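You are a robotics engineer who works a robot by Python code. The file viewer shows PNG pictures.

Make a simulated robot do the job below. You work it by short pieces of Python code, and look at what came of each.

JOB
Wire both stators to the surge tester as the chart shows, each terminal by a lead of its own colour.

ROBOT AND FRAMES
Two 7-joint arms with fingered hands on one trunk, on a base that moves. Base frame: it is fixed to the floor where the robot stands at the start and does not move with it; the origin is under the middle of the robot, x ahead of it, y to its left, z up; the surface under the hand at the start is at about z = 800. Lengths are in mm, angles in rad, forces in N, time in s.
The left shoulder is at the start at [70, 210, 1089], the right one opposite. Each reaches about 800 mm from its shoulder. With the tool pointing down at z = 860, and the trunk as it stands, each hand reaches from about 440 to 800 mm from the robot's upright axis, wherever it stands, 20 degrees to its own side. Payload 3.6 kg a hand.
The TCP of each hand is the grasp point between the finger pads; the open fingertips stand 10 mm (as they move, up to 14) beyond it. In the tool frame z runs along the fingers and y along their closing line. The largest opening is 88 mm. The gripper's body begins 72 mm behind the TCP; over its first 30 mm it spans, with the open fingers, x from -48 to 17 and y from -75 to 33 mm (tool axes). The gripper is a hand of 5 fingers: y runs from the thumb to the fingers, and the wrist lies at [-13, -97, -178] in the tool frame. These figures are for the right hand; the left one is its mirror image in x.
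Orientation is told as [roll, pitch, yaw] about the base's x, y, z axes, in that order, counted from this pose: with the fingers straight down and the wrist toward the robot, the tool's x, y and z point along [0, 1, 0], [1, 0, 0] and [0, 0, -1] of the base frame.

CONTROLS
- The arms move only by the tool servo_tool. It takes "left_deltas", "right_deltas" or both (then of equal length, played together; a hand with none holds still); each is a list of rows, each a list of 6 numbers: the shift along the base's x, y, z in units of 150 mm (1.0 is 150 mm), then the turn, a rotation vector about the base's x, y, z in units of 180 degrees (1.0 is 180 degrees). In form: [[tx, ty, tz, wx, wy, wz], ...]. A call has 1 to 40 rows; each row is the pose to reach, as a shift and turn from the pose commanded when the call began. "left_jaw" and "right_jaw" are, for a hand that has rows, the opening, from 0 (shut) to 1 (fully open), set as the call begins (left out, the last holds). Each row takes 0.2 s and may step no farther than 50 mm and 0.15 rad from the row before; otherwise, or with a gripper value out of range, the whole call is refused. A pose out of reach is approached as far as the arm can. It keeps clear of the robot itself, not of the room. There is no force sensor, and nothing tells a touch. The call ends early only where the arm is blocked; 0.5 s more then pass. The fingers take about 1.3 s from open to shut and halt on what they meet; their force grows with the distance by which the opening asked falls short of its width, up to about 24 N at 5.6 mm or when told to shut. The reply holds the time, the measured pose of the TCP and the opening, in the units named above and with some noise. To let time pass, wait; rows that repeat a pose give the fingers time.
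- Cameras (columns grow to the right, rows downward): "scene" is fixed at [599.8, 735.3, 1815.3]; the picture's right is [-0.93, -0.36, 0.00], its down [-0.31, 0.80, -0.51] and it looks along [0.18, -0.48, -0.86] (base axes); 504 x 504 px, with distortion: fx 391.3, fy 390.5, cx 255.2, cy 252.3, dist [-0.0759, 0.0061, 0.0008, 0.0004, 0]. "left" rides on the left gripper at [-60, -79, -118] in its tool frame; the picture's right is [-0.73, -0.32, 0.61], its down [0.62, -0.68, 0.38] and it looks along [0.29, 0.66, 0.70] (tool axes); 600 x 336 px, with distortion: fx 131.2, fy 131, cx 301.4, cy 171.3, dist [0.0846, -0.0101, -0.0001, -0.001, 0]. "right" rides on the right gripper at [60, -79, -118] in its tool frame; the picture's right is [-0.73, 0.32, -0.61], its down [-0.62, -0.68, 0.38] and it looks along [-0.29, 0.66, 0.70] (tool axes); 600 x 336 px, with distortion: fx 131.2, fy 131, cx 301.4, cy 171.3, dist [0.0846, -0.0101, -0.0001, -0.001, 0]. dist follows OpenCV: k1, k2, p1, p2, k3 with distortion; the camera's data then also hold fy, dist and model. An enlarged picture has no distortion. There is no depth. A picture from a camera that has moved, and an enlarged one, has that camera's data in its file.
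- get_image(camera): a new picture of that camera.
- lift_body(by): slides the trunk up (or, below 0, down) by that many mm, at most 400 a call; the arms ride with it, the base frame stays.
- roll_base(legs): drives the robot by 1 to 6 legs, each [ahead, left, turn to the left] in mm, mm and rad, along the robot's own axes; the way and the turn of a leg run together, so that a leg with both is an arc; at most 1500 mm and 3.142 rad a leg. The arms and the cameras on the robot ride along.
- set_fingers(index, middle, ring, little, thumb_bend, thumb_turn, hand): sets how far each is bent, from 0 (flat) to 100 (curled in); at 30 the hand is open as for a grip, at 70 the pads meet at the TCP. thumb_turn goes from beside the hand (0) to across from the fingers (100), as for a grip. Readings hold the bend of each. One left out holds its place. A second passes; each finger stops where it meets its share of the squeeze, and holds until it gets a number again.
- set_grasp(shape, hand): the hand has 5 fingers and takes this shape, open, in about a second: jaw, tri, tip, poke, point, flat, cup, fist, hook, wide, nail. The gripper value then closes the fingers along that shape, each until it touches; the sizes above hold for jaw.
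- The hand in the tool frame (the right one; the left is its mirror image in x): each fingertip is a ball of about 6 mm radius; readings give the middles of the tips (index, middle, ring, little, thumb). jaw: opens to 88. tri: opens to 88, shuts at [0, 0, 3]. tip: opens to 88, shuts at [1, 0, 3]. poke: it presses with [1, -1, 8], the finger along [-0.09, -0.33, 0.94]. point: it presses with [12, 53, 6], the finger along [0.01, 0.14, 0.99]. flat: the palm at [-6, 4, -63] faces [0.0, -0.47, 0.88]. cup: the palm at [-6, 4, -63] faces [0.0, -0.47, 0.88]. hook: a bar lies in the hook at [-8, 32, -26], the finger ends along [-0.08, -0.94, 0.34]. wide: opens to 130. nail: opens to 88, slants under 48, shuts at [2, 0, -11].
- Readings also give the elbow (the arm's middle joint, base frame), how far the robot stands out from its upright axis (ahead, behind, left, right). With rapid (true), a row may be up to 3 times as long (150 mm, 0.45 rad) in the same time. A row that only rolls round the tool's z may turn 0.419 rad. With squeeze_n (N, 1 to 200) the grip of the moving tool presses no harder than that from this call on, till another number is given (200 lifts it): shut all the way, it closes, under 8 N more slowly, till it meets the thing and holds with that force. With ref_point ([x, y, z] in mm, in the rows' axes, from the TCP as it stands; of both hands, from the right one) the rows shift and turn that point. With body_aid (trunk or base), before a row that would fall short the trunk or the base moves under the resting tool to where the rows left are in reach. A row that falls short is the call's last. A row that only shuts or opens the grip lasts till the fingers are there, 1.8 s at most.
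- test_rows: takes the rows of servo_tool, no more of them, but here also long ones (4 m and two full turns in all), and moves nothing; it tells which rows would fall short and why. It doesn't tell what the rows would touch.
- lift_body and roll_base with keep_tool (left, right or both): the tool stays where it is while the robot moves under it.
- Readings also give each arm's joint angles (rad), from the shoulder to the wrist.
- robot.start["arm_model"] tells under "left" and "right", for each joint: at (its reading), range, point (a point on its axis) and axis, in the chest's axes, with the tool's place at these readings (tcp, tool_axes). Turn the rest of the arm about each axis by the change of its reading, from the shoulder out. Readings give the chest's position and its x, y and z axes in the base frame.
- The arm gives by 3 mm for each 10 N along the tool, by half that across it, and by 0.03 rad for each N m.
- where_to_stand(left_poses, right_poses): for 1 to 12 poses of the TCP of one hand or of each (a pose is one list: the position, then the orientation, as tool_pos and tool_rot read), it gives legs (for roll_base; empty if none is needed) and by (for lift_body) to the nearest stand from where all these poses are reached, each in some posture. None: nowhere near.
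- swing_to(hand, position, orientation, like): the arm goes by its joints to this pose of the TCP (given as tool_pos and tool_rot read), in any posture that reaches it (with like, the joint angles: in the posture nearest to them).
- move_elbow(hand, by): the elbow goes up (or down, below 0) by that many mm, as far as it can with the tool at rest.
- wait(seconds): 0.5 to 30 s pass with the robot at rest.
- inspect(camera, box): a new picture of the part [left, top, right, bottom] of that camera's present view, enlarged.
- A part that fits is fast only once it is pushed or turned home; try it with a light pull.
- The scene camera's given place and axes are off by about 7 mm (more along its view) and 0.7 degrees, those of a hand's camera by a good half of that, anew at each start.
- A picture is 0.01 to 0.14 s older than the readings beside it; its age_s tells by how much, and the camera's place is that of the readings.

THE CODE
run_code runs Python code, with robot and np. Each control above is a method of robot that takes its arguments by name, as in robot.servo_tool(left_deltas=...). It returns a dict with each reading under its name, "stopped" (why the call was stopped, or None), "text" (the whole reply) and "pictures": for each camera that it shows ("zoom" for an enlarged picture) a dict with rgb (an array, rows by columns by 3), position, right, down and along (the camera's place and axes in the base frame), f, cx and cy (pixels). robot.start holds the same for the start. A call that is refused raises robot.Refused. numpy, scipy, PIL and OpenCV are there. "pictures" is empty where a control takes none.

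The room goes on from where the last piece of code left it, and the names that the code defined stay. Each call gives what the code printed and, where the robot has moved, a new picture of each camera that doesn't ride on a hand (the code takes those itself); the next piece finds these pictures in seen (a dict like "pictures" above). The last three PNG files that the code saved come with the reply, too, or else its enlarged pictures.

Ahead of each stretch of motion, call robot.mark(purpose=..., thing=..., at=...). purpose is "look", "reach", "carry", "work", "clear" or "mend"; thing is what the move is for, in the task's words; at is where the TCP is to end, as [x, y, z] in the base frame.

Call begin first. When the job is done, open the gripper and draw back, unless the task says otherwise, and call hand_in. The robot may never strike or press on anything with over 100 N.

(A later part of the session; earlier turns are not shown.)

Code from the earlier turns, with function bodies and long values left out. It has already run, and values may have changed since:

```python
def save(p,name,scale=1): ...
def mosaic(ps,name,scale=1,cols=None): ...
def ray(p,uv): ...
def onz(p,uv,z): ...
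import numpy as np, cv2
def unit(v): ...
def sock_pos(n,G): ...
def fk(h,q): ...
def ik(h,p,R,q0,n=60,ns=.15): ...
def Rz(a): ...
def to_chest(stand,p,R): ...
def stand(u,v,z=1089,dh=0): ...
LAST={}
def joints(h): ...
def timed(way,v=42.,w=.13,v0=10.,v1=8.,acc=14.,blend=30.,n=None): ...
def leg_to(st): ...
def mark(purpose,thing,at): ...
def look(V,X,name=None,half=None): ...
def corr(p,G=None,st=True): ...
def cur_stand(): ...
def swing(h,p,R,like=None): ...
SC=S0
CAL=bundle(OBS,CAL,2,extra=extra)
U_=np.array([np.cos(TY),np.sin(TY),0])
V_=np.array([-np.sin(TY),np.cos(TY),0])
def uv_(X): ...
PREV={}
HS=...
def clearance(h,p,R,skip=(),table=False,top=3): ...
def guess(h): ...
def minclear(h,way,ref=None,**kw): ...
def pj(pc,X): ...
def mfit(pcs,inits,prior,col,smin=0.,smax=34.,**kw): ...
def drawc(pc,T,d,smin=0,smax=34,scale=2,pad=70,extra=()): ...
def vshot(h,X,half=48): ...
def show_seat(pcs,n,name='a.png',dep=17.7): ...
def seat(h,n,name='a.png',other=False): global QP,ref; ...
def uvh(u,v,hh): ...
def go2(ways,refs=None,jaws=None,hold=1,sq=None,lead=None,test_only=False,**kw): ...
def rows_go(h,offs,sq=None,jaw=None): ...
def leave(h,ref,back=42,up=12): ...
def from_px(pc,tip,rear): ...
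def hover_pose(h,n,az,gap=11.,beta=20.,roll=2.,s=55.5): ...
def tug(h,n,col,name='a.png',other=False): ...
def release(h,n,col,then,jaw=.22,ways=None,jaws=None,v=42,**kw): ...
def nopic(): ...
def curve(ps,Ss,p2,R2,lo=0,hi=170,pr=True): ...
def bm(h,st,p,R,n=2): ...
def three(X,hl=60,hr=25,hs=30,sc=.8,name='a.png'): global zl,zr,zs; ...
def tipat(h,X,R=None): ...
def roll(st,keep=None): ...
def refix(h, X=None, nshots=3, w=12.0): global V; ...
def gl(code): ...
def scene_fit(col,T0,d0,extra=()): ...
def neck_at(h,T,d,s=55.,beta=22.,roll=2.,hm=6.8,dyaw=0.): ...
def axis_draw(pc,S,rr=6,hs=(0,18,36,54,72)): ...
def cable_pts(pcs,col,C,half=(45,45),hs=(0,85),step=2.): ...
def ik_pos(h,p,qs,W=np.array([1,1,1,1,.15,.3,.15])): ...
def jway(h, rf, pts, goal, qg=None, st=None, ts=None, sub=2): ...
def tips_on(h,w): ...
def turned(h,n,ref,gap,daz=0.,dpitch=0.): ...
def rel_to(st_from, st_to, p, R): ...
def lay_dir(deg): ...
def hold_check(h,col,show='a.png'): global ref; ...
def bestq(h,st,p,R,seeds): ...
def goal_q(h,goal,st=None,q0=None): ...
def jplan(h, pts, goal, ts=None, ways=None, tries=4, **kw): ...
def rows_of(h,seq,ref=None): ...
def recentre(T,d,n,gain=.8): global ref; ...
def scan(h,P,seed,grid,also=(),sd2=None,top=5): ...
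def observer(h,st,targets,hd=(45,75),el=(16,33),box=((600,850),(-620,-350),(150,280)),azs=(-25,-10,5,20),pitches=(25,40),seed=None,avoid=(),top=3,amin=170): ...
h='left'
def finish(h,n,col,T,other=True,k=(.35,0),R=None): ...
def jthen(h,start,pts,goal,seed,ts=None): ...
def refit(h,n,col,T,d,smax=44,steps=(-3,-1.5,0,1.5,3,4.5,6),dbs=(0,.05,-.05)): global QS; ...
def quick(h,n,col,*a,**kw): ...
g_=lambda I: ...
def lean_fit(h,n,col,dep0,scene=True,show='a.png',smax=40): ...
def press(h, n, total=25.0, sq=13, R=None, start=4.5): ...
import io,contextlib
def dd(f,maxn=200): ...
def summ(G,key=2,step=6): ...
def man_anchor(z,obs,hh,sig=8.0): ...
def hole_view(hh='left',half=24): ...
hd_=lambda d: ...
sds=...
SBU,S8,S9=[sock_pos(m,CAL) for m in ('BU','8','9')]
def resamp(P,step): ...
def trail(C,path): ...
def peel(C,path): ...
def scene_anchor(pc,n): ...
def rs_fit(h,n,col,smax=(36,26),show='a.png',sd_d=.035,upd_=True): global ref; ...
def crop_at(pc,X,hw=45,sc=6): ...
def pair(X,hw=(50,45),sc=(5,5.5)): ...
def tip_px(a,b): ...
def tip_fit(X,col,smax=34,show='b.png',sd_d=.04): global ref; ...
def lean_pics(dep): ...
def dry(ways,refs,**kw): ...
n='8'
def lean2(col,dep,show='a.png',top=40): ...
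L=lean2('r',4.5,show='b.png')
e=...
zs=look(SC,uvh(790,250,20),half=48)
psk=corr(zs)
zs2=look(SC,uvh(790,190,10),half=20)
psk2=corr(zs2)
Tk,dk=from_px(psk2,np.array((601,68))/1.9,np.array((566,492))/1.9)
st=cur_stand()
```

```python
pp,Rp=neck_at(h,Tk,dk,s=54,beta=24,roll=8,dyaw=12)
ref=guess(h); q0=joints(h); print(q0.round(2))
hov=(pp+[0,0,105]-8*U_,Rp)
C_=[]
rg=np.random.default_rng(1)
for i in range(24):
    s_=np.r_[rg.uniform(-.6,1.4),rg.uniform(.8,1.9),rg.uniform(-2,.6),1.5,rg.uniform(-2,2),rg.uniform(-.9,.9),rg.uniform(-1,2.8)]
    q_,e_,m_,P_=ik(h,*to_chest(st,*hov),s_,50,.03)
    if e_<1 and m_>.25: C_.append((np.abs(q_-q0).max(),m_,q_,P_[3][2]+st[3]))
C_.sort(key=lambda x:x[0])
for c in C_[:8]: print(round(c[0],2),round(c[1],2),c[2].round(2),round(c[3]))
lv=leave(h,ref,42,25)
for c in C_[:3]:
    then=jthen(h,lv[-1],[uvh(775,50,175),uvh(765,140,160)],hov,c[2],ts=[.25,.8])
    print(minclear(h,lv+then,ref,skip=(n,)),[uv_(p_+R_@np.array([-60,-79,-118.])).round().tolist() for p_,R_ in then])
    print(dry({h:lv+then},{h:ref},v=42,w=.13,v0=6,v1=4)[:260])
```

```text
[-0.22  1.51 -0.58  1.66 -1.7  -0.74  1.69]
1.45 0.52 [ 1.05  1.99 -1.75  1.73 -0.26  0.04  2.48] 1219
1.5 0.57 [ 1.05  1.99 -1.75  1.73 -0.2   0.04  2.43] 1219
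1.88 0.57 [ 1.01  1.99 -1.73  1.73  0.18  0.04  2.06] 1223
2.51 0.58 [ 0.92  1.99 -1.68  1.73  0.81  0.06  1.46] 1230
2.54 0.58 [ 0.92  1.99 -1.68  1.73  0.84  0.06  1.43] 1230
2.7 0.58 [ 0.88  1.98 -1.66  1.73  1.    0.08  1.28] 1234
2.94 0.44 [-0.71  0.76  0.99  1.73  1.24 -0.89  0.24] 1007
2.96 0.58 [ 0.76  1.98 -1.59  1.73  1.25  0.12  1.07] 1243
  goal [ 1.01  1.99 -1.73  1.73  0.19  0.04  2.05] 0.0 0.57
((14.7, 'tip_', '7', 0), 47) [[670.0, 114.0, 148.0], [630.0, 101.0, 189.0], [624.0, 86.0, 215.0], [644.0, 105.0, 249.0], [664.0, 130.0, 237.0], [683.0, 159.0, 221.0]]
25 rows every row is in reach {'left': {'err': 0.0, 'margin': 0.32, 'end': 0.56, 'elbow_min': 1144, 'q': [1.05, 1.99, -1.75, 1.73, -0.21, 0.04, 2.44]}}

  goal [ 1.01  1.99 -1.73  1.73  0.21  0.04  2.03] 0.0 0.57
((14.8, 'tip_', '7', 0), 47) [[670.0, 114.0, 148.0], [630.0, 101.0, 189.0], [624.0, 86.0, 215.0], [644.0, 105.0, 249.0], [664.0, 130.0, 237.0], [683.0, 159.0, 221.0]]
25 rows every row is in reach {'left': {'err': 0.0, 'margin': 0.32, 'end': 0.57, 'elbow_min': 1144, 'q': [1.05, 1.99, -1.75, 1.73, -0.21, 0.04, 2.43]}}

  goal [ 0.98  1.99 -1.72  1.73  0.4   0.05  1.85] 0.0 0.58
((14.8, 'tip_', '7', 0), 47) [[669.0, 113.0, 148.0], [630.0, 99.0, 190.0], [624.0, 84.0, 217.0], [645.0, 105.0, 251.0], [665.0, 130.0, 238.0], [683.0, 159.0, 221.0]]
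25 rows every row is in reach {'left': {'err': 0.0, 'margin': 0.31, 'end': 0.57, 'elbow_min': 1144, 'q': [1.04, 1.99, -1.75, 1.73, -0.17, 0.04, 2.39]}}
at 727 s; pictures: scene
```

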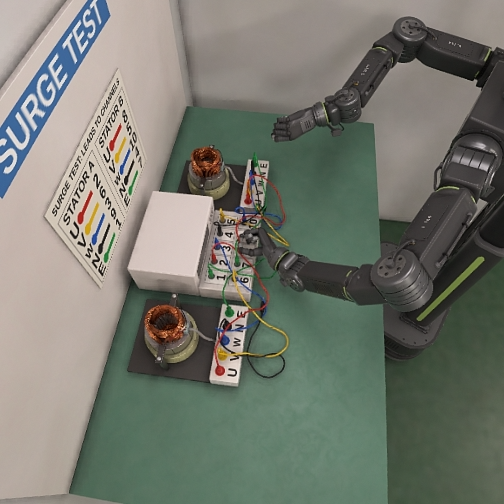

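```python
print({k:(np.round(v[0]).tolist(),v[1]) for k,v in HS.items()})
for be,ro,dy in ((24,8,12),(29,8,12),(29,8,8),(33,8,12)):
    pp,Rp=neck_at(h,Tk,dk,s=54,beta=be,roll=ro,dyaw=dy)
    hov=(pp+[0,0,95]-8*U_,Rp)
    f=io.StringIO()
    with contextlib.redirect_stdout(f): then=jthen(h,lv[-1],[uvh(775,50,175),uvh(765,140,155)],hov,np.array([1,1.95,-1.75,1.7,.2,.2,2.0]),ts=[.25,.8])
    print(be,ro,dy,clearance(h,pp,Rp,top=3),clearance(h,pp,Rp,table=True,top=8)[3:8],f.getvalue().strip())
    print('  ',dry({h:lv+then},{h:ref},v=42,w=.13,v0=6,v1=4)[:200].strip()); print('  ',dry({h:lv+then+[(pp,Rp)]},{h:ref},v=42,w=.13,v0=6,v1=4)[:200].strip())
```

```text
{'itip': ([3.0, 8.0, -10.0], 6.2), 'idip': ([2.0, 19.0, -13.0], 6.5), 'ipip': ([1, 30, -26], 7), 'iph': ([4, 28, -42], 8), 'imcp': ([6, 24, -58], 11), 'mpip': ([-8, 30, -27], 7), 'rpip': ([-22, 28, -31], 7), 'lpip': ([-35, 24, -40], 7), 'mdip': ([-8, 7, -24], 6.5), 'rdip': ([-22, 4, -29], 6.5), 'ldip': ([-33, 2, -37], 6.5), 'mmcp': ([-9, 24, -60], 12), 'rmcp': ([-23, 22, -63], 12), 'lmcp': ([-36, 18, -68], 12), 'ttip': ([1.0, -12.0, -12.0], 6.8), 'tip_': ([0, -27, -15], 7.5), 'tmcp': ([0, -37, -36], 10), 'thenar': ([3, -34, -58], 15), 'palm': ([-13, -5, -85], 34), 'cuff': ([-13, -55, -122], 42), 'wrist': ([-13, -97, -178], 56), 'cam': ([63, -87, -127], 22), 'brk': ([35, -75, -135], 12)}
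24 8 12 [(2.6, 'ipip', 'blkA'), (4.3, 'mpip', 'blkA'), (6.6, 'iph', 'blkA')] [(2.6, 'ipip', 'blkA'), (4.3, 'mpip', 'blkA'), (4.6, 'idip', 'table'), (6.6, 'iph', 'blkA'), (7.5, 'rdip', 'table')] goal [ 1.05  1.97 -1.78  1.71  0.43  0.04  1.8 ] 0.0 0.59
   25 rows every row is in reach {'left': {'err': 0.0, 'margin': 0.31, 'end': 0.59, 'elbow_min': 1144, 'q': [1.11, 1.98, -1.81, 1.71, -0.2, 0.04, 2.41]}}
   27 rows every row is in reach {'left': {'err': 9.6, 'margin': 0.0, 'end': 0.0, 'elbow_min': 1121, 'q': [1.91, 1.92, -2.57, 1.48, -0.22, 0.05, 2.22]}}
29 8 12 [(2.8, 'ipip', 'blkA'), (4.3, 'mpip', 'blkA'), (7.0, 'iph', 'blkA')] [(2.8, 'ipip', 'blkA'), (4.3, 'mpip', 'blkA'), (4.4, 'idip', 'table'), (4.9, 'rdip', 'table'), (6.3, 'ldip', 'table')] goal [ 1.09  1.97 -1.84  1.66  0.51  0.15  1.75] 0.0 0.6
   26 rows every row is in reach {'left': {'err': 0.0, 'margin': 0.31, 'end': 0.57, 'elbow_min': 1144, 'q': [1.29, 1.99, -1.94, 1.66, -0.18, 0.13, 2.37]}}
   28 rows every row is in reach {'left': {'err': 50.4, 'margin': 0.0, 'end': 0.0, 'elbow_min': 1109, 'q': [2.0, 1.95, -2.57, 1.43, -0.09, 0.16, 2.1]}}
29 8 8 [(1.7, 'ipip', 'blkA'), (2.7, 'mpip', 'blkA'), (5.7, 'iph', 'blkA')] [(1.7, 'ipip', 'blkA'), (2.7, 'mpip', 'blkA'), (4.4, 'idip', 'table'), (4.9, 'rdip', 'table'), (5.7, 'iph', 'blkA')] goal [ 1.    1.94 -1.79  1.62  0.5   0.25  1.75] 0.0 0.62
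   26 rows every row is in reach {'left': {'err': 0.0, 'margin': 0.31, 'end': 0.59, 'elbow_min': 1143, 'q': [1.31, 1.98, -1.95, 1.62, -0.15, 0.22, 2.3]}}
   27 rows every row is in reach {'left': {'err': 64.6, 'margin': 0.0, 'end': 0.0, 'elbow_min': 1114, 'q': [1.98, 1.91, -2.57, 1.38, 0.04, 0.25, 1.97]}}
33 8 12 [(2.9, 'ipip', 'blkA'), (4.3, 'mpip', 'blkA'), (7.3, 'iph', 'blkA')] [(2.8, 'rdip', 'table'), (2.9, 'ipip', 'blkA'), (3.2, 'ldip', 'table'), (4.2, 'idip', 'table'), (4.3, 'mpip', 'blkA')] goal [ 1.11  1.95 -1.87  1.62  0.58  0.24  1.72] 0.0 0.61
   26 rows every row is in reach {'left': {'err': 0.0, 'margin': 0.31, 'end': 0.54, 'elbow_min': 1144, 'q': [1.42, 2.0, -2.03, 1.62, -0.14, 0.21, 2.33]}}
   28 rows every row is in reach {'left': {'err': 77.5, 'margin': 0.0, 'end': 0.0, 'elbow_min': 1101, 'q': [2.06, 1.98, -2.57, 1.38, -0.05, 0.25, 2.07]}}
at 727 s; pictures: scene
```

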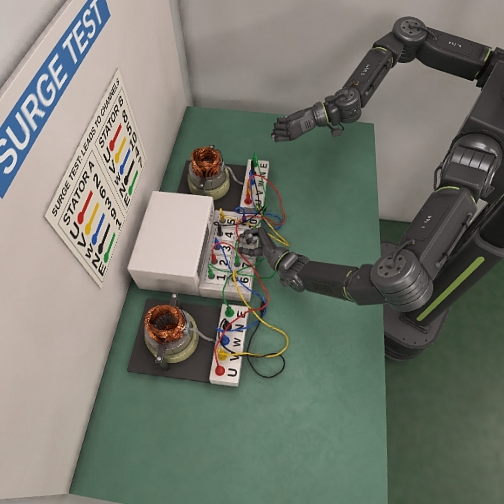

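```python
pp,Rp=neck_at(h,Tk,dk,s=54,beta=19,roll=8,dyaw=12)
ph9,Rh9=hover_pose(h,'9',3,13,10); pr_now=guess('right')
sdp=np.array([1.0,.8,-1.6,1.5,.3,-.6,1.8]); sdi=np.array([1.0,.8,-1.5,1.4,-.3,-.4,.3])
for g_3 in ((200,-120,-20),(200,-60,-15),(200,0,-15),(200,0,-5),(200,60,-10),(150,0,-10),(150,60,-15),(150,120,-15),(200,120,-15),(200,170,-20)):
    s2=stand(g_3[0],g_3[1],st[3],np.radians(g_3[2]))
    a=ik(h,*to_chest(s2,pp,Rp),sdp,80); a2=ik(h,*to_chest(s2,pp+[0,0,95],Rp),sdp,80); b=ik(h,*to_chest(s2,ph9,Rh9),sdi,80); c=ik('right',*to_chest(s2,*pr_now),joints('right'),80)
    print(g_3,'pick',round(a[1],1),round(a[2],2),a[0].round(1),'hov q6',a2[0][5].round(2),'| 9',round(b[1],1),round(b[2],2),b[0].round(1),'| R',round(c[1],1),round(c[2],2))
```

```text
(200, -120, -20) pick 0.0 0.76 [ 0.6  1.5 -1.4  1.7 -0.1 -0.4  2.2] hov q6 -0.45 | 9 0.0 0.71 [ 0.6  1.2 -1.1  1.8 -0.9 -0.4  0.7] | R 0.0 0.62
(200, -60, -15) pick 0.0 0.71 [ 0.7  1.3 -1.3  1.8  0.1 -0.6  1.9] hov q6 -0.7 | 9 0.0 0.79 [ 0.8  0.9 -1.2  1.7 -0.6 -0.5  0.3] | R 0.0 0.68
(200, 0, -15) pick 0.0 0.65 [ 0.7  1.2 -1.3  1.8  0.2 -0.8  1.9] hov q6 -0.88 | 9 0.0 0.85 [ 0.9  0.7 -1.3  1.7 -0.5 -0.5  0.2] | R 0.0 0.7
(200, 0, -5) pick 0.0 0.64 [ 0.9  1.  -1.4  1.7  0.2 -0.8  1.7] hov q6 -0.91 | 9 0.0 0.89 [ 1.   0.5 -1.4  1.5 -0.5 -0.4  0.2] | R 0.0 0.54
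(200, 60, -10) pick 0.0 0.49 [ 0.8  0.9 -1.3  1.8  0.2 -0.9  1.8] hov q6 -1.05 | 9 0.0 0.85 [ 1.   0.4 -1.4  1.5 -0.5 -0.6  0.2] | R 0.0 0.68
(150, 0, -10) pick 0.0 0.72 [ 0.9  1.  -1.4  1.6  0.3 -0.7  1.7] hov q6 -0.83 | 9 0.0 0.93 [ 1.   0.5 -1.3  1.3 -0.6 -0.3  0.3] | R 0.0 0.85
(150, 60, -15) pick 0.0 0.59 [ 0.8  1.  -1.3  1.7  0.2 -0.8  1.8] hov q6 -0.96 | 9 0.0 0.9 [ 1.   0.5 -1.3  1.3 -0.5 -0.4  0.2] | R 0.0 0.74
(150, 120, -15) pick 0.0 0.47 [ 0.9  0.8 -1.4  1.6  0.2 -0.9  1.8] hov q6 -1.07 | 9 0.0 0.72 [ 1.   0.3 -1.3  1.2 -0.5 -0.5  0.2] | R 0.0 0.48
(200, 120, -15) pick 0.0 0.36 [ 0.8  0.9 -1.3  1.8  0.1 -1.1  1.9] hov q6 -1.17 | 9 0.0 0.77 [ 1.   0.4 -1.3  1.4 -0.5 -0.6  0.2] | R 0.0 0.62
(200, 170, -20) pick 0.0 0.26 [ 0.8  0.9 -1.3  1.8  0.1 -1.2  2. ] hov q6 -1.27 | 9 0.0 0.71 [ 1.   0.4 -1.3  1.4 -0.5 -0.7  0.2] | R 0.0 0.42
at 727 s; pictures: none, as the robot has not moved
```

```python
stN2=stand(170,-70,st[3],np.radians(-15))
gl_=rel_to(stN2,st,uvh(735,205,195),Rp); print(uv_(gl_[0]))
ref=guess(h); lv=leave(h,ref,42,25)
then=jthen(h,lv[-1],[uvh(790,0,175)],gl_,np.array([.7,1.4,-1.3,1.9,0,-.8,2.0]),ts=[.35])
print([uv_(p_).round().tolist() for p_,_ in lv+then],minclear(h,lv+then,ref,skip=(n,)))
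print([uv_(p_+R_@np.array([-63,-87,-127.])).round().tolist() for p_,R_ in lv+then])
t=dry({h:lv+then},{h:ref},v=42,w=.13,v0=6,v1=4); print(t); print(leg_to(stN2))
```

```text
[811.3 -61.6 195. ]
  goal [ 0.89  1.69 -1.06  2.13  0.88 -0.77  1.41] 0.0 0.38
[[872.0, 24.0, 98.0], [831.0, 22.0, 124.0], [811.0, 11.0, 150.0], [790.0, 0.0, 175.0], [801.0, -31.0, 185.0], [811.0, -62.0, 195.0]] ((14.7, 'tip_', '7', 0), 40)
[[735.0, 100.0, 43.0], [694.0, 99.0, 70.0], [659.0, 77.0, 130.0], [625.0, 23.0, 172.0], [646.0, -62.0, 239.0], [706.0, -84.0, 322.0]]
22 rows every row is in reach {'left': {'err': 0.0, 'margin': 0.21, 'end': 0.38, 'elbow_min': 1144, 'q': [0.03, 1.93, -0.4, 2.13, 0.75, -0.54, 1.75]}}

[-81.15907885792824, 123.1910698865338, 0.20825832870363048]
at 727 s; pictures: scene
```

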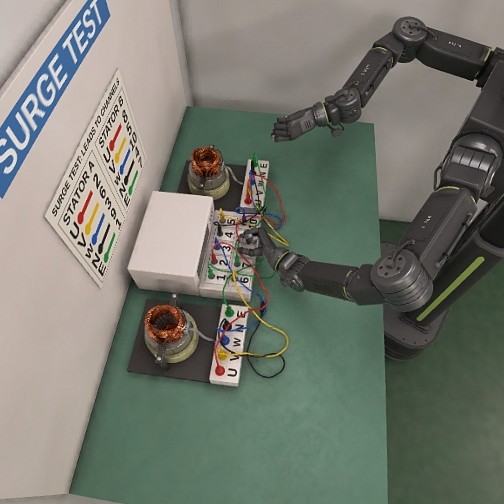

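```python
gl_=rel_to(stN2,st,uvh(712,208,195),Rp); print(uv_(gl_[0]))
then=jthen(h,lv[-1],[uvh(790,5,170)],gl_,np.array([.7,1.4,-1.3,1.9,0,-.8,2.0]),ts=[.35])
r=release(h,n,'r',then,jaw=.22)
if r:
    mark('reach',"black lead's second plug",pp+[0,0,100])
    roll(stN2,keep='right')
    refix('right',S9+[0,0,10])
    print(uv_(guess('left')[0]),uv_(guess('right')[0]),joints('left').round(2))
    save(look(SC,uvh(830,-40,60),half=55),'a.png',1.7)
```

```text
[789.4 -53.9 195. ]
  goal [ 0.85  1.77 -1.06  2.21  0.84 -0.73  1.47] 0.0 0.3
  t 727.9 asked [ 0.   0.  -1.5] moved [-0.1 -1.5  0.2] thumb [-0.9, -14.8, -11.0] gap 30.6 
22 rows left t 732.6 off [-0.7 -1.5  0.8] q [-0.07  2.2  -0.47  2.23  0.37 -0.42  2.31] gap 33.0 
  rolled [-81.07 123.31   0.21] t 736.2 now u,v [171.8 -70.8] hd -15.2 z 1174 
  base off [5.1745 0.8368 0.0011] hand [ 0.019 -0.007 -0.892 -0.    -0.     0.   ] ['1', '3', '5', '8', '9', 'BE', 'BN', 'BU', 'BW'] rms 0.25
[717.9 205.9 197.5] [ 806.6 -260.6  259.9] [-0.07  2.21 -0.47  2.23  0.38 -0.41  2.31]
at 736 s; pictures: scene, a.png
```

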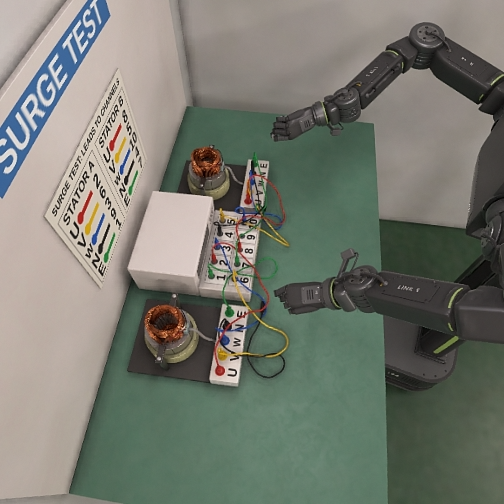

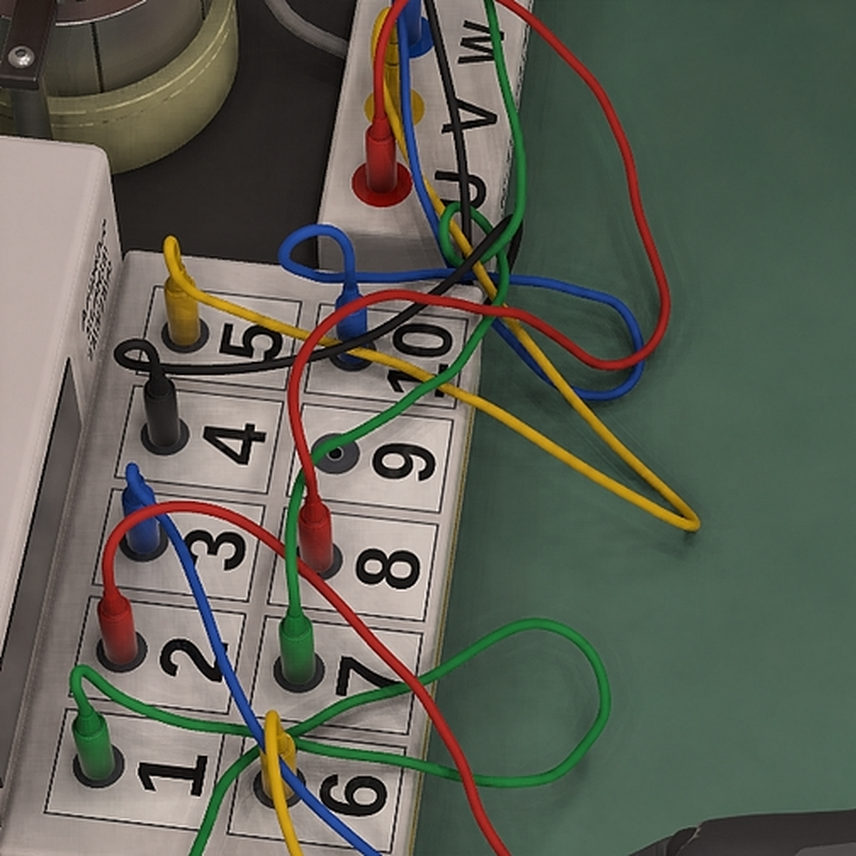

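```python
ref=guess(h); st=cur_stand()
hov=(pp+[0,0,104]-10*U_,Rp)
print(dry({h:[hov,(pp,Rp)]},{h:ref},v=20,v0=6,v1=3))
z_hi=vshot(h,Tk-50*dk+[0,0,20],50); p_hi=corr(z_hi)
r=go2({h:[hov]},{h:ref},v=20,v0=6,acc=7,v1=3)
refix('left',sock_pos('AE',CAL))
zl=vshot(h,Tk-50*dk+[0,0,20],55); pl_=corr(zl)
ps_=corr(look(SC,Tk-50*dk+[0,0,20],half=26))
mosaic([pl_,p_hi],'a.png',1.7,cols=1); save(ps_,'b.png',1.7)
```

```text
14 rows every row is in reach {'left': {'err': 100.0, 'margin': 0.0, 'end': 0.0, 'elbow_min': 1201, 'q': [-1.15, 2.19, 0.21, 1.7, -0.3, -0.55, 3.0]}}

10 rows left t 738.5 off [ 0.5  1.2 -1.1] q [-0.74  1.96  0.09  1.96  0.25 -0.51  2.27] gap 33.0 
  base off [1.7226 6.3999 0.0002] hand [-0.033  0.049 -3.654 -0.001  0.002 -0.   ] ['2', '3', '4', '5', '6', '7', '8', '9'] rms 0.23
  base off [1.8137 6.0636 0.0007] hand [ 0.001 -0.003 -3.502 -0.     0.002  0.   ] ['2', '3', '4', '5', '6', '7', '8', '9'] rms 0.11
at 739 s; pictures: scene, a.png, b.png
```

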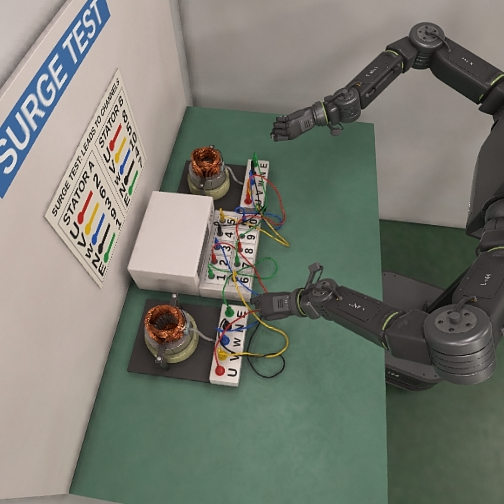

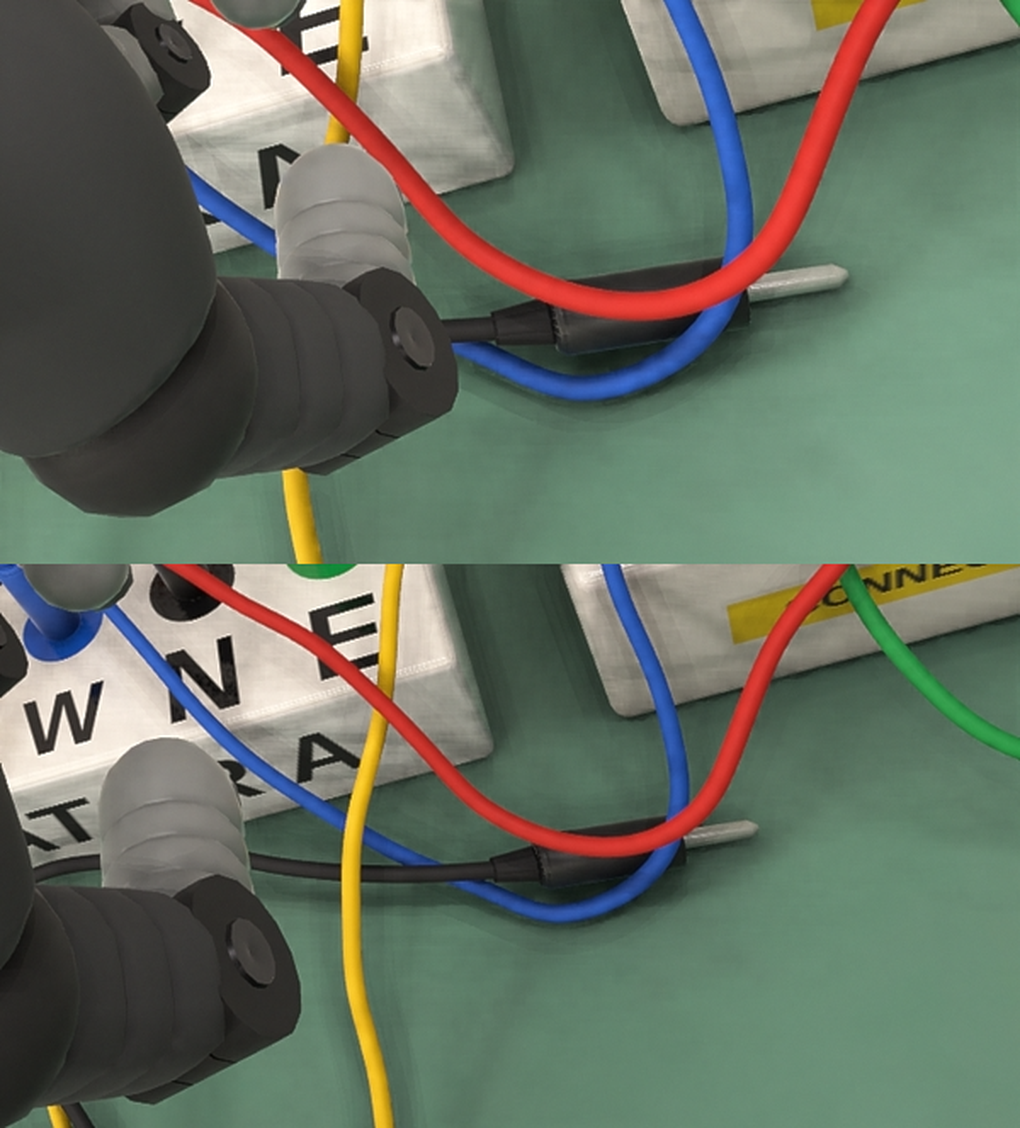

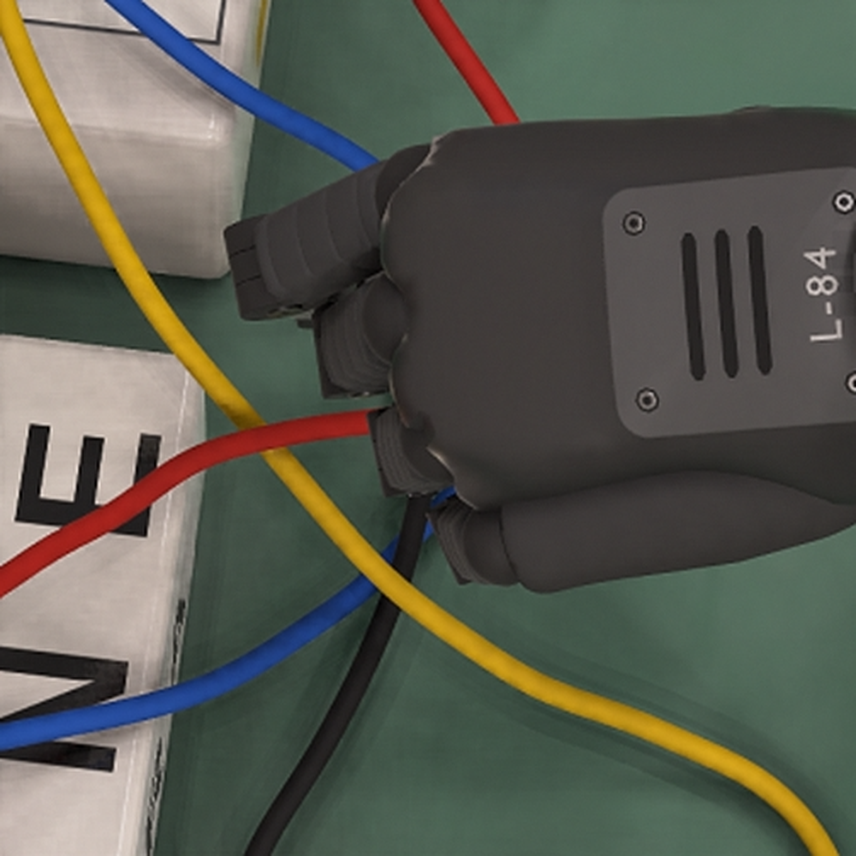

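```python
def tri_(obs):
    rs=[ray(pc,np.array(u,float)) for pc,u in obs]
    A=sum(np.eye(3)-np.outer(d,d) for o,d in rs); B=sum((np.eye(3)-np.outer(d,d))@o for o,d in rs); X=np.linalg.solve(A,B)
    return X,[round(float(np.linalg.norm(np.cross(X-o,d))),2) for o,d in rs]
Xt,m1=tri_([(pl_,np.array((849,273))/1.7),(psk2,np.array((601,68))/1.9)]); Xn,m2=tri_([(pl_,np.array((495,327))/1.7),(psk2,np.array((566,492))/1.9)])
print(uv_(Xt),m1,uv_(Xn),m2,np.linalg.norm(Xt-Xn))
d0=unit(Xt-Xn); pri=lambda T,d: np.r_[(T-Xt)/1.5,(d-d0)/.03]
Tk,dk,q,sd=mfit([pl_,psk2],[(Xt,d0)],pri,'k',0,49,shift=.4); print(uv_(Tk),uv_(Tk-54*dk),hd_(dk),np.round(q,2))
N0=Tk-54*dk; C0_=N0*[1,1,0]+[0,0,CAL['zt'][0]]; print('neck',uv_(N0))
for c in 'bry':
    G=cable_pts([pl_,psk2],c,C0_,half=(45,60),hs=(0,90),step=1.0); print(c,'rel to neck (u,v), height'); summ(G,1,7)
mosaic([drawc(pl_,Tk,dk,0,49,scale=2,pad=60),drawc(psk2,Tk,dk,0,49,scale=1,pad=60)],'a.png')
```

```text
[782.4 133.7   0.8] [0.13, 0.13] [780.1 192.9  15.8] [0.16, 0.16] 61.0616364374893
[782.3 134.6   1.5] [780.1 187.1  13.8] -87.6 [0.54 0.37]
neck [780.1 187.1  13.8]
b rel to neck (u,v), height
   [ 11. -40.  32.] [5. 2. 7.] 664
   [ -4. -32.  13.] [2. 2. 5.] 91
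   [ -7. -26.   9.] [2. 3. 4.] 29
   [ -9. -19.   7.] [1. 2. 3.] 201
   [-10. -12.   6.] [1. 2. 3.] 253
   [-9. -5.  7.] [1. 2. 4.] 315
   [-7.  2. 12.] [2. 2. 8.] 645
   [-5.  8. 17.] [2. 2. 8.] 483
   [ 2. 15.  7.] [4. 2. 8.] 14
   [-9. 24. 81.] [2. 1. 6.] 222
   [-4. 28. 69.] [3. 2. 9.] 45
   [12. 38. 42.] [3. 2. 5.] 182
   [20. 44. 36.] [3. 2. 7.] 589
   [27. 50. 36.] [3. 2. 5.] 314
   [34. 55. 35.] [0. 0. 0.] 3
r rel to neck (u,v), height
   [-11. -41.  42.] [1. 2. 3.] 164
   [-12. -35.  39.] [1. 2. 3.] 202
   [-11. -28.  34.] [2. 2. 5.] 297
   [ -6. -20.  23.] [ 4.  2. 11.] 678
   [ -1. -14.  18.] [ 5.  2. 11.] 1060
   [-2. -8. 32.] [ 3.  2. 10.] 305
   [-5.  0. 64.] [ 4.  2. 13.] 903
   [ 6.  7. 57.] [4. 2. 5.] 569
   [17. 14. 68.] [3. 2. 5.] 460
   [23. 19. 76.] [3. 1. 4.] 257
   [26. 26. 86.] [ 6.  1. 10.] 10
y rel to neck (u,v), height
   [31. 11. 66.] [2. 1. 2.] 153
   [19. 18. 56.] [1. 1. 2.] 32
   [-27.  40.  25.] [3. 1. 3.] 244
at 739 s; pictures: a.png
```

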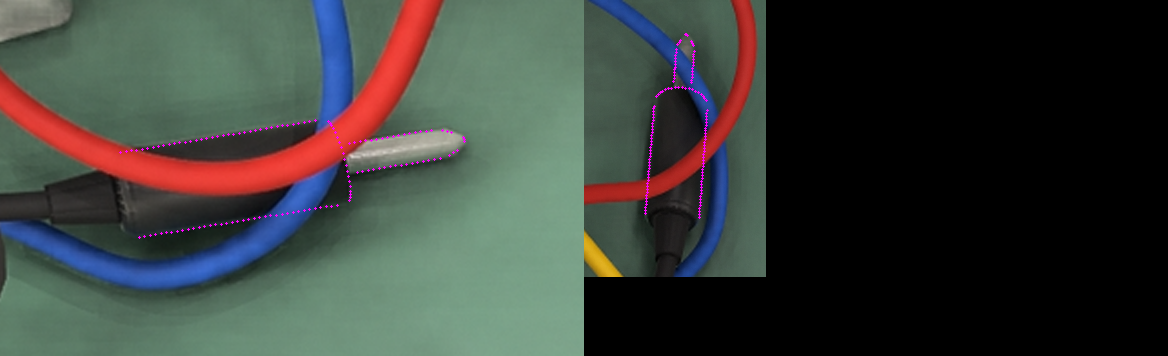

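```python
z_hi2=dict(z_hi); k='st:'+z_hi['station']; CAL[k]=PREV['left'].copy(); p_hi=corr(z_hi)
print(pj(p_hi,np.array([Tk,Tk-61*dk])).round(1),(np.array((757,828-564))/1.7).round(1),(np.array((492,869-564))/1.7).round(1))
o,dv=ray(p_hi,np.array((757,828-564))/1.7); t=(np.eye(3)-np.outer(dv,dv))@(Xt-o); p_hi=dict(p_hi); p_hi['position']=p_hi['position']+t; print(t.round(1))
PT={}
for c in 'bry':
    G=cable_pts([p_hi,psk],c,C0_,half=(60,70),hs=(0,100),step=1.0)
    G3=cable_pts([p_hi,psk,pl_],c,C0_,half=(60,70),hs=(0,100),step=1.0); PT[c]=(G,G3); print(c,'3 views'); summ(G3,1,6)
print('y 2 views'); summ(PT['y'][0],0,8)
nopic()
```

```text
[[445.9 155. ]
 [288.8 181.7]] [445.3 155.3] [289.4 179.4]
[-0.  -1.1 -0. ]
b 3 views
   [ 15. -41.  36.] [7. 1. 9.] 713
   [ -2. -34.  16.] [3. 2. 6.] 59
   [ -5. -31.  13.] [1. 1. 2.] 21
   [ -9. -21.   8.] [1. 1. 3.] 65
   [ -9. -16.   6.] [1. 2. 3.] 155
   [ -9. -11.   6.] [1. 2. 3.] 183
   [-9. -4.  7.] [1. 2. 4.] 222
   [-7.  2. 10.] [2. 2. 6.] 368
   [-5.  7. 16.] [2. 2. 7.] 398
   [-3. 11. 18.] [1. 1. 4.] 44
   [ 6. 34. 49.] [1. 0. 1.] 6
   [13. 38. 41.] [3. 2. 5.] 139
   [20. 44. 36.] [3. 2. 7.] 420
   [26. 49. 37.] [3. 2. 5.] 269
   [32. 54. 35.] [1. 1. 2.] 31
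r 3 views
   [  4. -58.  55.] [2. 2. 2.] 143
   [ -2. -53.  52.] [2. 2. 3.] 153
   [ -8. -47.  47.] [2. 2. 3.] 144
   [-11. -41.  42.] [1. 2. 3.] 134
   [-12. -34.  38.] [1. 2. 3.] 142
   [-11. -28.  34.] [1. 2. 4.] 183
   [ -9. -22.  29.] [3. 2. 7.] 298
   [ -2. -16.  19.] [ 5.  2. 11.] 674
   [ -0. -11.  22.] [4. 2. 9.] 459
   [-2. -5. 38.] [2. 2. 7.] 155
   [-1.  2. 55.] [3. 1. 8.] 382
   [ 7.  7. 57.] [4. 2. 5.] 411
   [15. 13. 67.] [3. 2. 5.] 283
   [21. 19. 77.] [3. 1. 4.] 199
   [23. 25. 90.] [5. 1. 8.] 18
   [48. 29. 51.] [0. 0. 0.] 1
y 3 views
   [31. 10. 66.] [2. 1. 2.] 112
   [19. 18. 56.] [1. 1. 1.] 26
   [-27.  40.  25.] [3. 1. 3.] 217
y 2 views
   [-45.  41.  13.] [2. 1. 3.] 157
   [-37.  40.  17.] [2. 1. 3.] 178
   [-29.  40.  23.] [2. 1. 3.] 188
   [-22.  39.  28.] [2. 1. 3.] 180
   [-13.  36.  34.] [2. 1. 3.] 187
   [-5. 33. 39.] [2. 1. 3.] 201
   [ 2. 29. 45.] [2. 2. 3.] 176
   [10. 24. 50.] [2. 2. 3.] 197
   [17. 19. 54.] [2. 1. 2.] 128
   [29. 11. 65.] [1. 1. 2.] 46
   [35.  8. 69.] [2. 1. 3.] 185
   [41.  5. 75.] [2. 1. 2.] 116
at 739 s; pictures: a.png
```

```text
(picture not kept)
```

```python
z0=CAL['zt'][0]
print('foot corner',uv_(onz(pl_,np.array((512,172))/1.7,z0)),'top edge',uv_(onz(pl_,np.array((445,52))/1.7,z0+46)),uv_(onz(pl_,np.array((370,74))/1.7,z0+46)))
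print('scene top corner',uv_(onz(psk2,np.array((243,312))/1.9,z0+46)),uv_(onz(psk2,np.array((200,760))/1.9,z0+46)))
def neck_slope(h,T,d,s=54,beta=19,roll=8,dyaw=12,hm=6.8):
    sl=np.degrees(np.arcsin(-d[2])); dh=unit(d*[1,1,0]); N=T-s*d
    Nf=N.copy(); Nf[2]=z0+6.05
    p_,R_=neck_at(h,Nf+s*dh,dh,s=s,beta=beta-sl,roll=roll,dyaw=dyaw,hm=hm)
    return p_+[0,0,N[2]-Nf[2]],R_
for be,ro,dy in ((19,8,12),(25,8,12),(25,14,12),(25,8,18),(25,14,18),(25,2,12)):
    pp,Rp=neck_slope(h,Tk,dk,beta=be,roll=ro,dyaw=dy); print(be,ro,dy,uv_(pp),clearance(h,pp,Rp,top=3))
print(np.array(LAST['left_fingertips']),LAST['left_bend'])
```

```text
foot corner [818.9 187.3   0. ] top edge [816.8 186.9  46. ] [816.7 201.1  46. ]
scene top corner [817.6 187.9  46. ] [815.4 240.2  46. ]
19 8 12 [782.3 189.4   3.8] [(1.8, 'ipip', 'blkA'), (4.0, 'mpip', 'blkA'), (5.0, 'iph', 'blkA')]
25 8 12 [782.6 188.3   3.7] [(2.1, 'ipip', 'blkA'), (4.2, 'mpip', 'blkA'), (5.7, 'iph', 'blkA')]
25 14 12 [783.7 188.6   4.1] [(4.2, 'ipip', 'blkA'), (6.2, 'mpip', 'blkA'), (9.8, 'iph', 'blkA')]
25 8 18 [782.5 188.5   3.7] [(3.5, 'ipip', 'blkA'), (6.5, 'mpip', 'blkA'), (6.9, 'iph', 'blkA')]
25 14 18 [783.6 188.9   4.1] [(5.5, 'ipip', 'blkA'), (8.4, 'mpip', 'blkA'), (10.9, 'iph', 'blkA')]
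25 2 12 [781.5 188.    3.5] [(0.4, 'ipip', 'blkA'), (1.9, 'iph', 'blkA'), (2.6, 'mpip', 'blkA')]
[[ -2.1  16.  -10.7]
 [  7.6  -2.8 -38.7]
 [ 20.7  -6.2 -46. ]
 [ 32.5  -6.9 -51.8]
 [ -2.2 -17.  -11. ]] [71.0, 93.0, 95.0, 96.0, 50.0, 100.0]
at 739 s; pictures: none, as the robot has not moved
```

```python
GK=dict(beta=25,roll=10,dyaw=16)
pp,Rp=neck_slope(h,Tk,dk,**GK); ref=guess(h)
w=[(pp-47*U_+6*V_+[0,0,55],Rp),(pp-45*U_+6*V_+[0,0,14],Rp),(pp-4*U_+[0,0,13],Rp)]
print(minclear(h,w,ref)); print(dry({h:w+[(pp,Rp)]},{h:ref},v=14,v0=6,acc=6,v1=3,blend=14)[:60])
r=go2({h:w},{h:ref},jaws={h:.18},v=14,w=.1,v0=6,acc=6,v1=3,blend=14)
zl=vshot(h,Tk-50*dk+[0,0,10],60); pl2=corr(zl); save(pl2,'a.png',1.7)
save(look(SC,Tk-50*dk+[0,0,20],half=26),'b.png',1.5)
print(uv_(np.array(LAST['left_elbow'])))
```

```text
((7.7, 'ipip', 'blkA', 10), 11)
13 rows left hand would fall short: row 11, 12, 13 (row 11: 
12 rows left t 741.3 off [ 1.  -1.   1.5] q [-1.15  2.28  0.16  1.82  0.07 -0.71  2.77] gap 26.0 
[536.5 283.7 434.8]
at 741 s; pictures: scene, a.png, b.png
```

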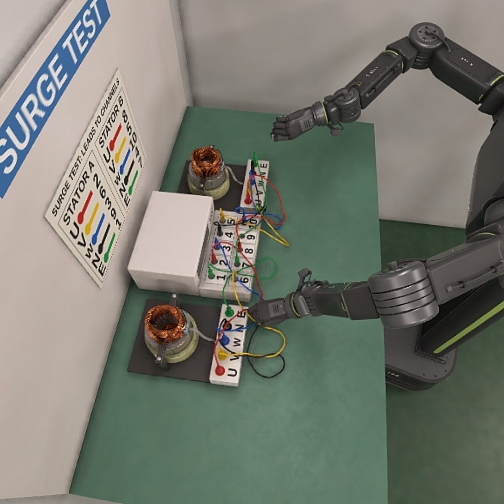

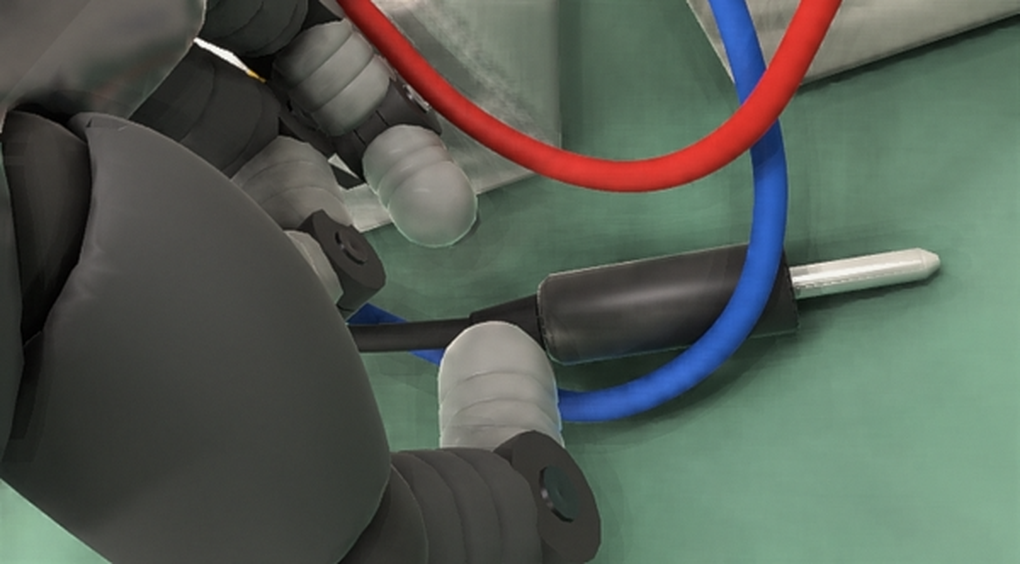

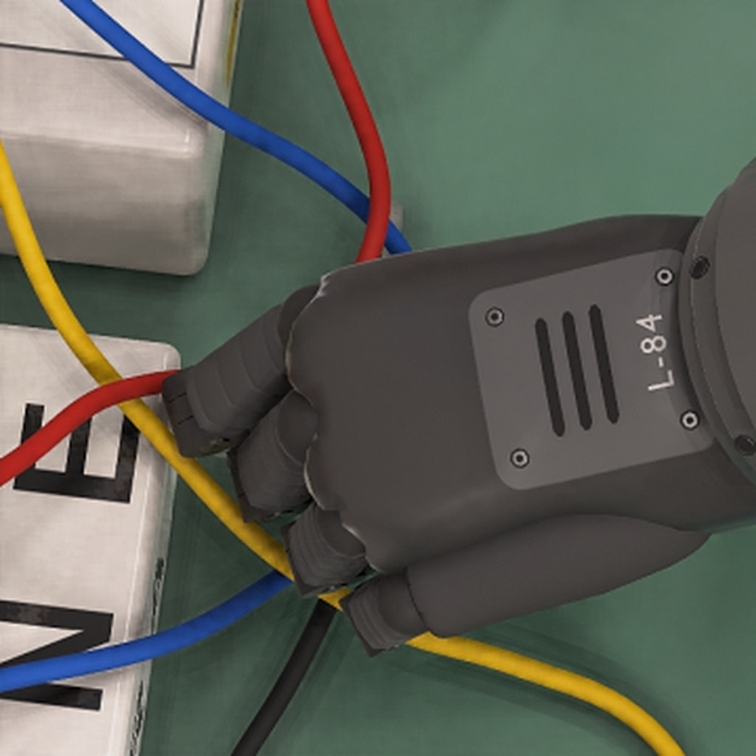

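```python
q0=joints(h); st=cur_stand(); print(st[3])
def ptest(ways,refs=None):
    rows={}
    for hh,w in ways.items():
        rf=(refs or {}).get(hh) or guess(hh); rows[hh+'_deltas']=rows_of(hh,timed([rf]+w,v=28,w=.12,v0=7,acc=8,v1=3),rf)
    return robot.test_rows(**rows)['text']
print(ptest({h:[(pp,Rp)]})[:500])
ph9,Rh9=hover_pose(h,'9',3,13,10)
sdo=[np.array([-.9,2.2,.1,1.8,.1,-.6,2.5]),np.array([-.9,2.3,.2,1.7,-1.5,-.7,1.5]),np.array([-.6,2.3,0,1.7,-2,-.7,2.])]
for dz in (0,-60,-120,-180,-240):
    s2=(st[0],st[1],st[2],st[3]+dz); o=[]
    for A_ in ((pp,Rp),(ph9,Rh9),(ph9-[0,0,35],Rh9)):
        c=[ik(h,*to_chest(s2,*A_),s_,80) for s_ in sdo]; c=[x for x in c if x[1]<1 and x[0][1]>1.6]
        o.append(None if not c else (round(max(x[2] for x in c),2),max(c,key=lambda x:x[2])[0].round(1).tolist()))
    print(dz,o)
```

```text
1171.6
left hand would fall short: row 2, 3 (row 2: joint 1, 7 at its end (1 is at the shoulder); short by 6.0 mm and 0.0 rad; another posture of the arm reaches the last pose; with body_aid the robot looks for a place from which the rows are in reach)
left fingertips at the last pose, as now bent (base frame): [[722.0, 369.0, 815.0], [697.0, 371.0, 839.0], [686.0, 382.0, 842.0], [679.0, 390.0, 846.0], [699.0, 355.0, 812.0]]
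0 [None, None, None]
-60 [(np.float64(0.1), [-1.0, 2.1, 0.3, 1.9, 0.3, -0.7, 2.3]), None, None]
-120 [(np.float64(0.36), [-0.8, 2.0, 0.2, 2.0, 0.5, -0.7, 2.1]), (np.float64(0.07), [-1.1, 2.4, 0.6, 1.8, -0.6, -0.7, 1.1]), None]
-180 [(np.float64(0.49), [-0.6, 1.9, 0.2, 2.0, 0.7, -0.8, 1.8]), (np.float64(0.21), [-0.9, 2.3, 0.6, 1.8, -0.4, -0.6, 1.0]), (np.float64(0.13), [-1.0, 2.4, 0.6, 1.8, -0.5, -0.6, 1.1])]
-240 [(np.float64(0.48), [-0.4, 2.0, 0.2, 2.0, 1.0, -0.9, 1.6]), (np.float64(0.23), [-0.8, 2.3, 0.6, 1.8, -0.2, -0.5, 0.9]), (np.float64(0.23), [-0.9, 2.3, 0.6, 1.8, -0.3, -0.5, 0.9])]
at 741 s; pictures: scene
```

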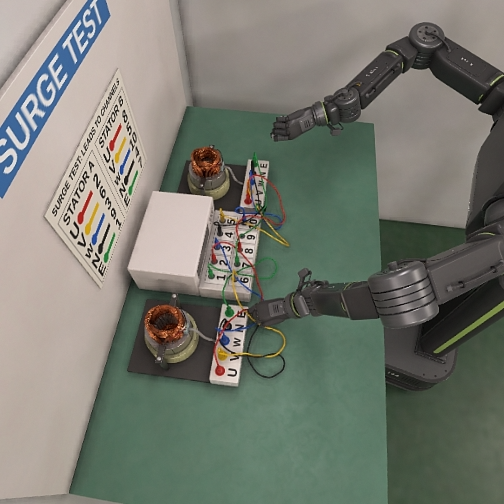

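```python
dd(swing); dd(fk)
ref=guess(h)
pA=pp-50*U_+6*V_+[0,0,135]; pB=pp-47*U_+6*V_+[0,0,110]
qA=ik(h,*to_chest(st,pA,Rp),np.array([-.6,2.05,0,2.05,.3,-.5,2.3]),40,.02); qB=ik(h,*to_chest(st,pB,Rp),np.array([.8,1.4,-1.3,1.9,.3,-.8,1.9]),80)
print(qA[0].round(2),qA[1:3],qB[0].round(2),qB[1:3])
print(fk(h,q0)[0] if isinstance(fk(h,q0),tuple) else None, to_chest(st,*ref)[0])
for t in np.linspace(0,1,9):
    o=fk(h,qA[0]+(qB[0]-qA[0])*t); pw=np.array([st[0],st[1],st[3]])+Rz(st[2])@o[0]; Rw=Rz(st[2])@o[1]
    print(round(t,2),uv_(pw),clearance(h,pw,Rw,table=True,top=1))
```

```text
unworld + NULL p, R (2) unpack_sequence =>pr, Rr upd + NULL robot .swing_to () h, pr get_iter x swap build_list:0 swap get_iter for_iter =>x float + NULL x (1) list_append jump_backward end_for swap =>x R2rpy + NULL Rr (1) get_iter x swap build_list:0 swap get_iter for_iter =>x float + NULL x (1) list_append jump_backward end_for swap =>x ('hand', 'position', 'orientation') build_const_key_map:3 like pop_jump_if_none 'like' like get_iter x swap build_list:0 swap get_iter for_iter =>x float + NULL x (1) list_append jump_backward end_for swap =>x build_map:1 jump_forward build_map:0 dict_merge (1) (1) =>r 
 print + NULL 'off' pose + NULL h (1) 0 [] p - .round 1 (1) rotvec + NULL pose + NULL h (1) 1 [] R .T @ (1) .round 3 (1) (3) brief + NULL h (1) r return_value 
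 swap 
 swap =>x reraise 
 swap 
 swap =>x reraise 
 swap 
 swap =>x reraise

 KIN h [] =>K np .eye 3 (1) =>R np .zeros 3 (1) =>t build_list:0 =>P build_list:0 =>A 
 range + NULL 7 (1) get_iter for_iter =>i 
 P .append R, K 'pt' [] i [] @ t + (1) A .append R, K 'ax' [] i [] @ (1) rod + NULL K 'ax' [] i [] q, i [] K 'at' [] i [] - (2) =>Ri, t R, K 'pt' [] i [] Ri, K 'pt' [] i [] @ - @ + =>t, R Ri @ =>R jump_backward 
 end_for 
 R, K 'tcp' [] @ t + R, K 'R' [] @ np .array P (1) np .array A (1) build_tuple:4 return_value
[-0.48  2.06 -0.11  2.18  0.39 -0.76  2.25] (np.float64(2.2250895375014544e-05), np.float64(0.3330286172632544)) [ 0.85  1.52 -1.22  2.14  0.46 -0.97  1.69] (np.float64(0.00011483866113520268), np.float64(0.37329361657336646))
[ 519.04841984  404.39839092 -351.58485622] [ 519.9620497   403.60732136 -357.05336664]
0.0 [732.9 194.6 138.8] [(118.7, 'idip', 'panel')]
0.12 [733.  228.3 147.2] [(128.8, 'idip', 'AN')]
0.25 [729.8 252.2 148.9] [(132.8, 'idip', 'AN')]
0.38 [726.  265.3 145. ] [(132.4, 'idip', 'blkA')]
0.5 [723.4 267.8 137.5] [(127.6, 'idip', 'blkA')]
0.62 [723.  260.4 128.6] [(120.4, 'idip', 'blkA')]
0.75 [725.2 244.3 120.6] [(112.3, 'idip', 'blkA')]
0.88 [729.8 221.6 115.2] [(104.9, 'idip', 'blkA')]
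1.0 [735.9 194.6 113.8] [(99.3, 'idip', 'panel')]
at 741 s; pictures: none, as the robot has not moved
```

```python
pA=pp-50*U_+6*V_+[0,0,100]; pB=pp-47*U_+6*V_+[0,0,80]
qB=ik(h,*to_chest(st,pB,Rp),np.array([.8,1.4,-1.3,1.9,.3,-.8,1.9]),80); print(qB[0].round(2),qB[1:3])
mark('mend',"left arm's posture, for the black lead's second plug",pB)
r=go2({h:[(pp-45*U_+6*V_+[0,0,18],Rp),(pA,Rp)]},{h:ref},v=24,v0=6,acc=8,v1=5,blend=20)
if r:
    swing(h,pB,Rp,like=qB[0]); print(joints(h).round(2),uv_(guess(h)[0]))
    z=vshot(h,Tk-50*dk+[0,0,20],55); save(corr(z),'a.png',1.5)
    ref=guess(h); w=[(pp-45*U_+6*V_+[0,0,14],Rp),(pp-4*U_+[0,0,13],Rp)]
    print(dry({h:w+[(pp,Rp)]},{h:ref},v=14,v0=6,acc=6,v1=3,blend=14)[:260])
```

```text
[ 0.78  1.48 -1.24  2.1   0.36 -0.94  1.75] (np.float64(9.717704513338864e-05), np.float64(0.4174910773977447))
9 rows left t 743.3 off [0.6 0.2 0.3] q [-0.64  2.12 -0.08  2.15  0.23 -0.78  2.45] gap 26.0 
off [ 0.9 -0.1  0.4] [-0.002  0.    -0.002]
left t 745.8 p [669.6 363.8 880.5] w 14.6 tips [-2.0, 12.6, -9.8] [-1.5, -13.4, -12.6] elbow [ 305.  482. 1137.] q [ 0.66  1.48 -1.1   2.1   0.36 -0.94  1.74] chest z 1174.9 stopped None
[ 0.66  1.48 -1.1   2.1   0.36 -0.94  1.74] [736.6 194.3  80.6]
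11 rows every row is in reach {'left': {'err': 0.0, 'margin': 0.45, 'end': 0.59, 'elbow_min': 1075, 'q': [0.6, 1.22, -1.12, 1.75, 0.24, -0.82, 1.72]}}
at 746 s; pictures: scene, a.png
```

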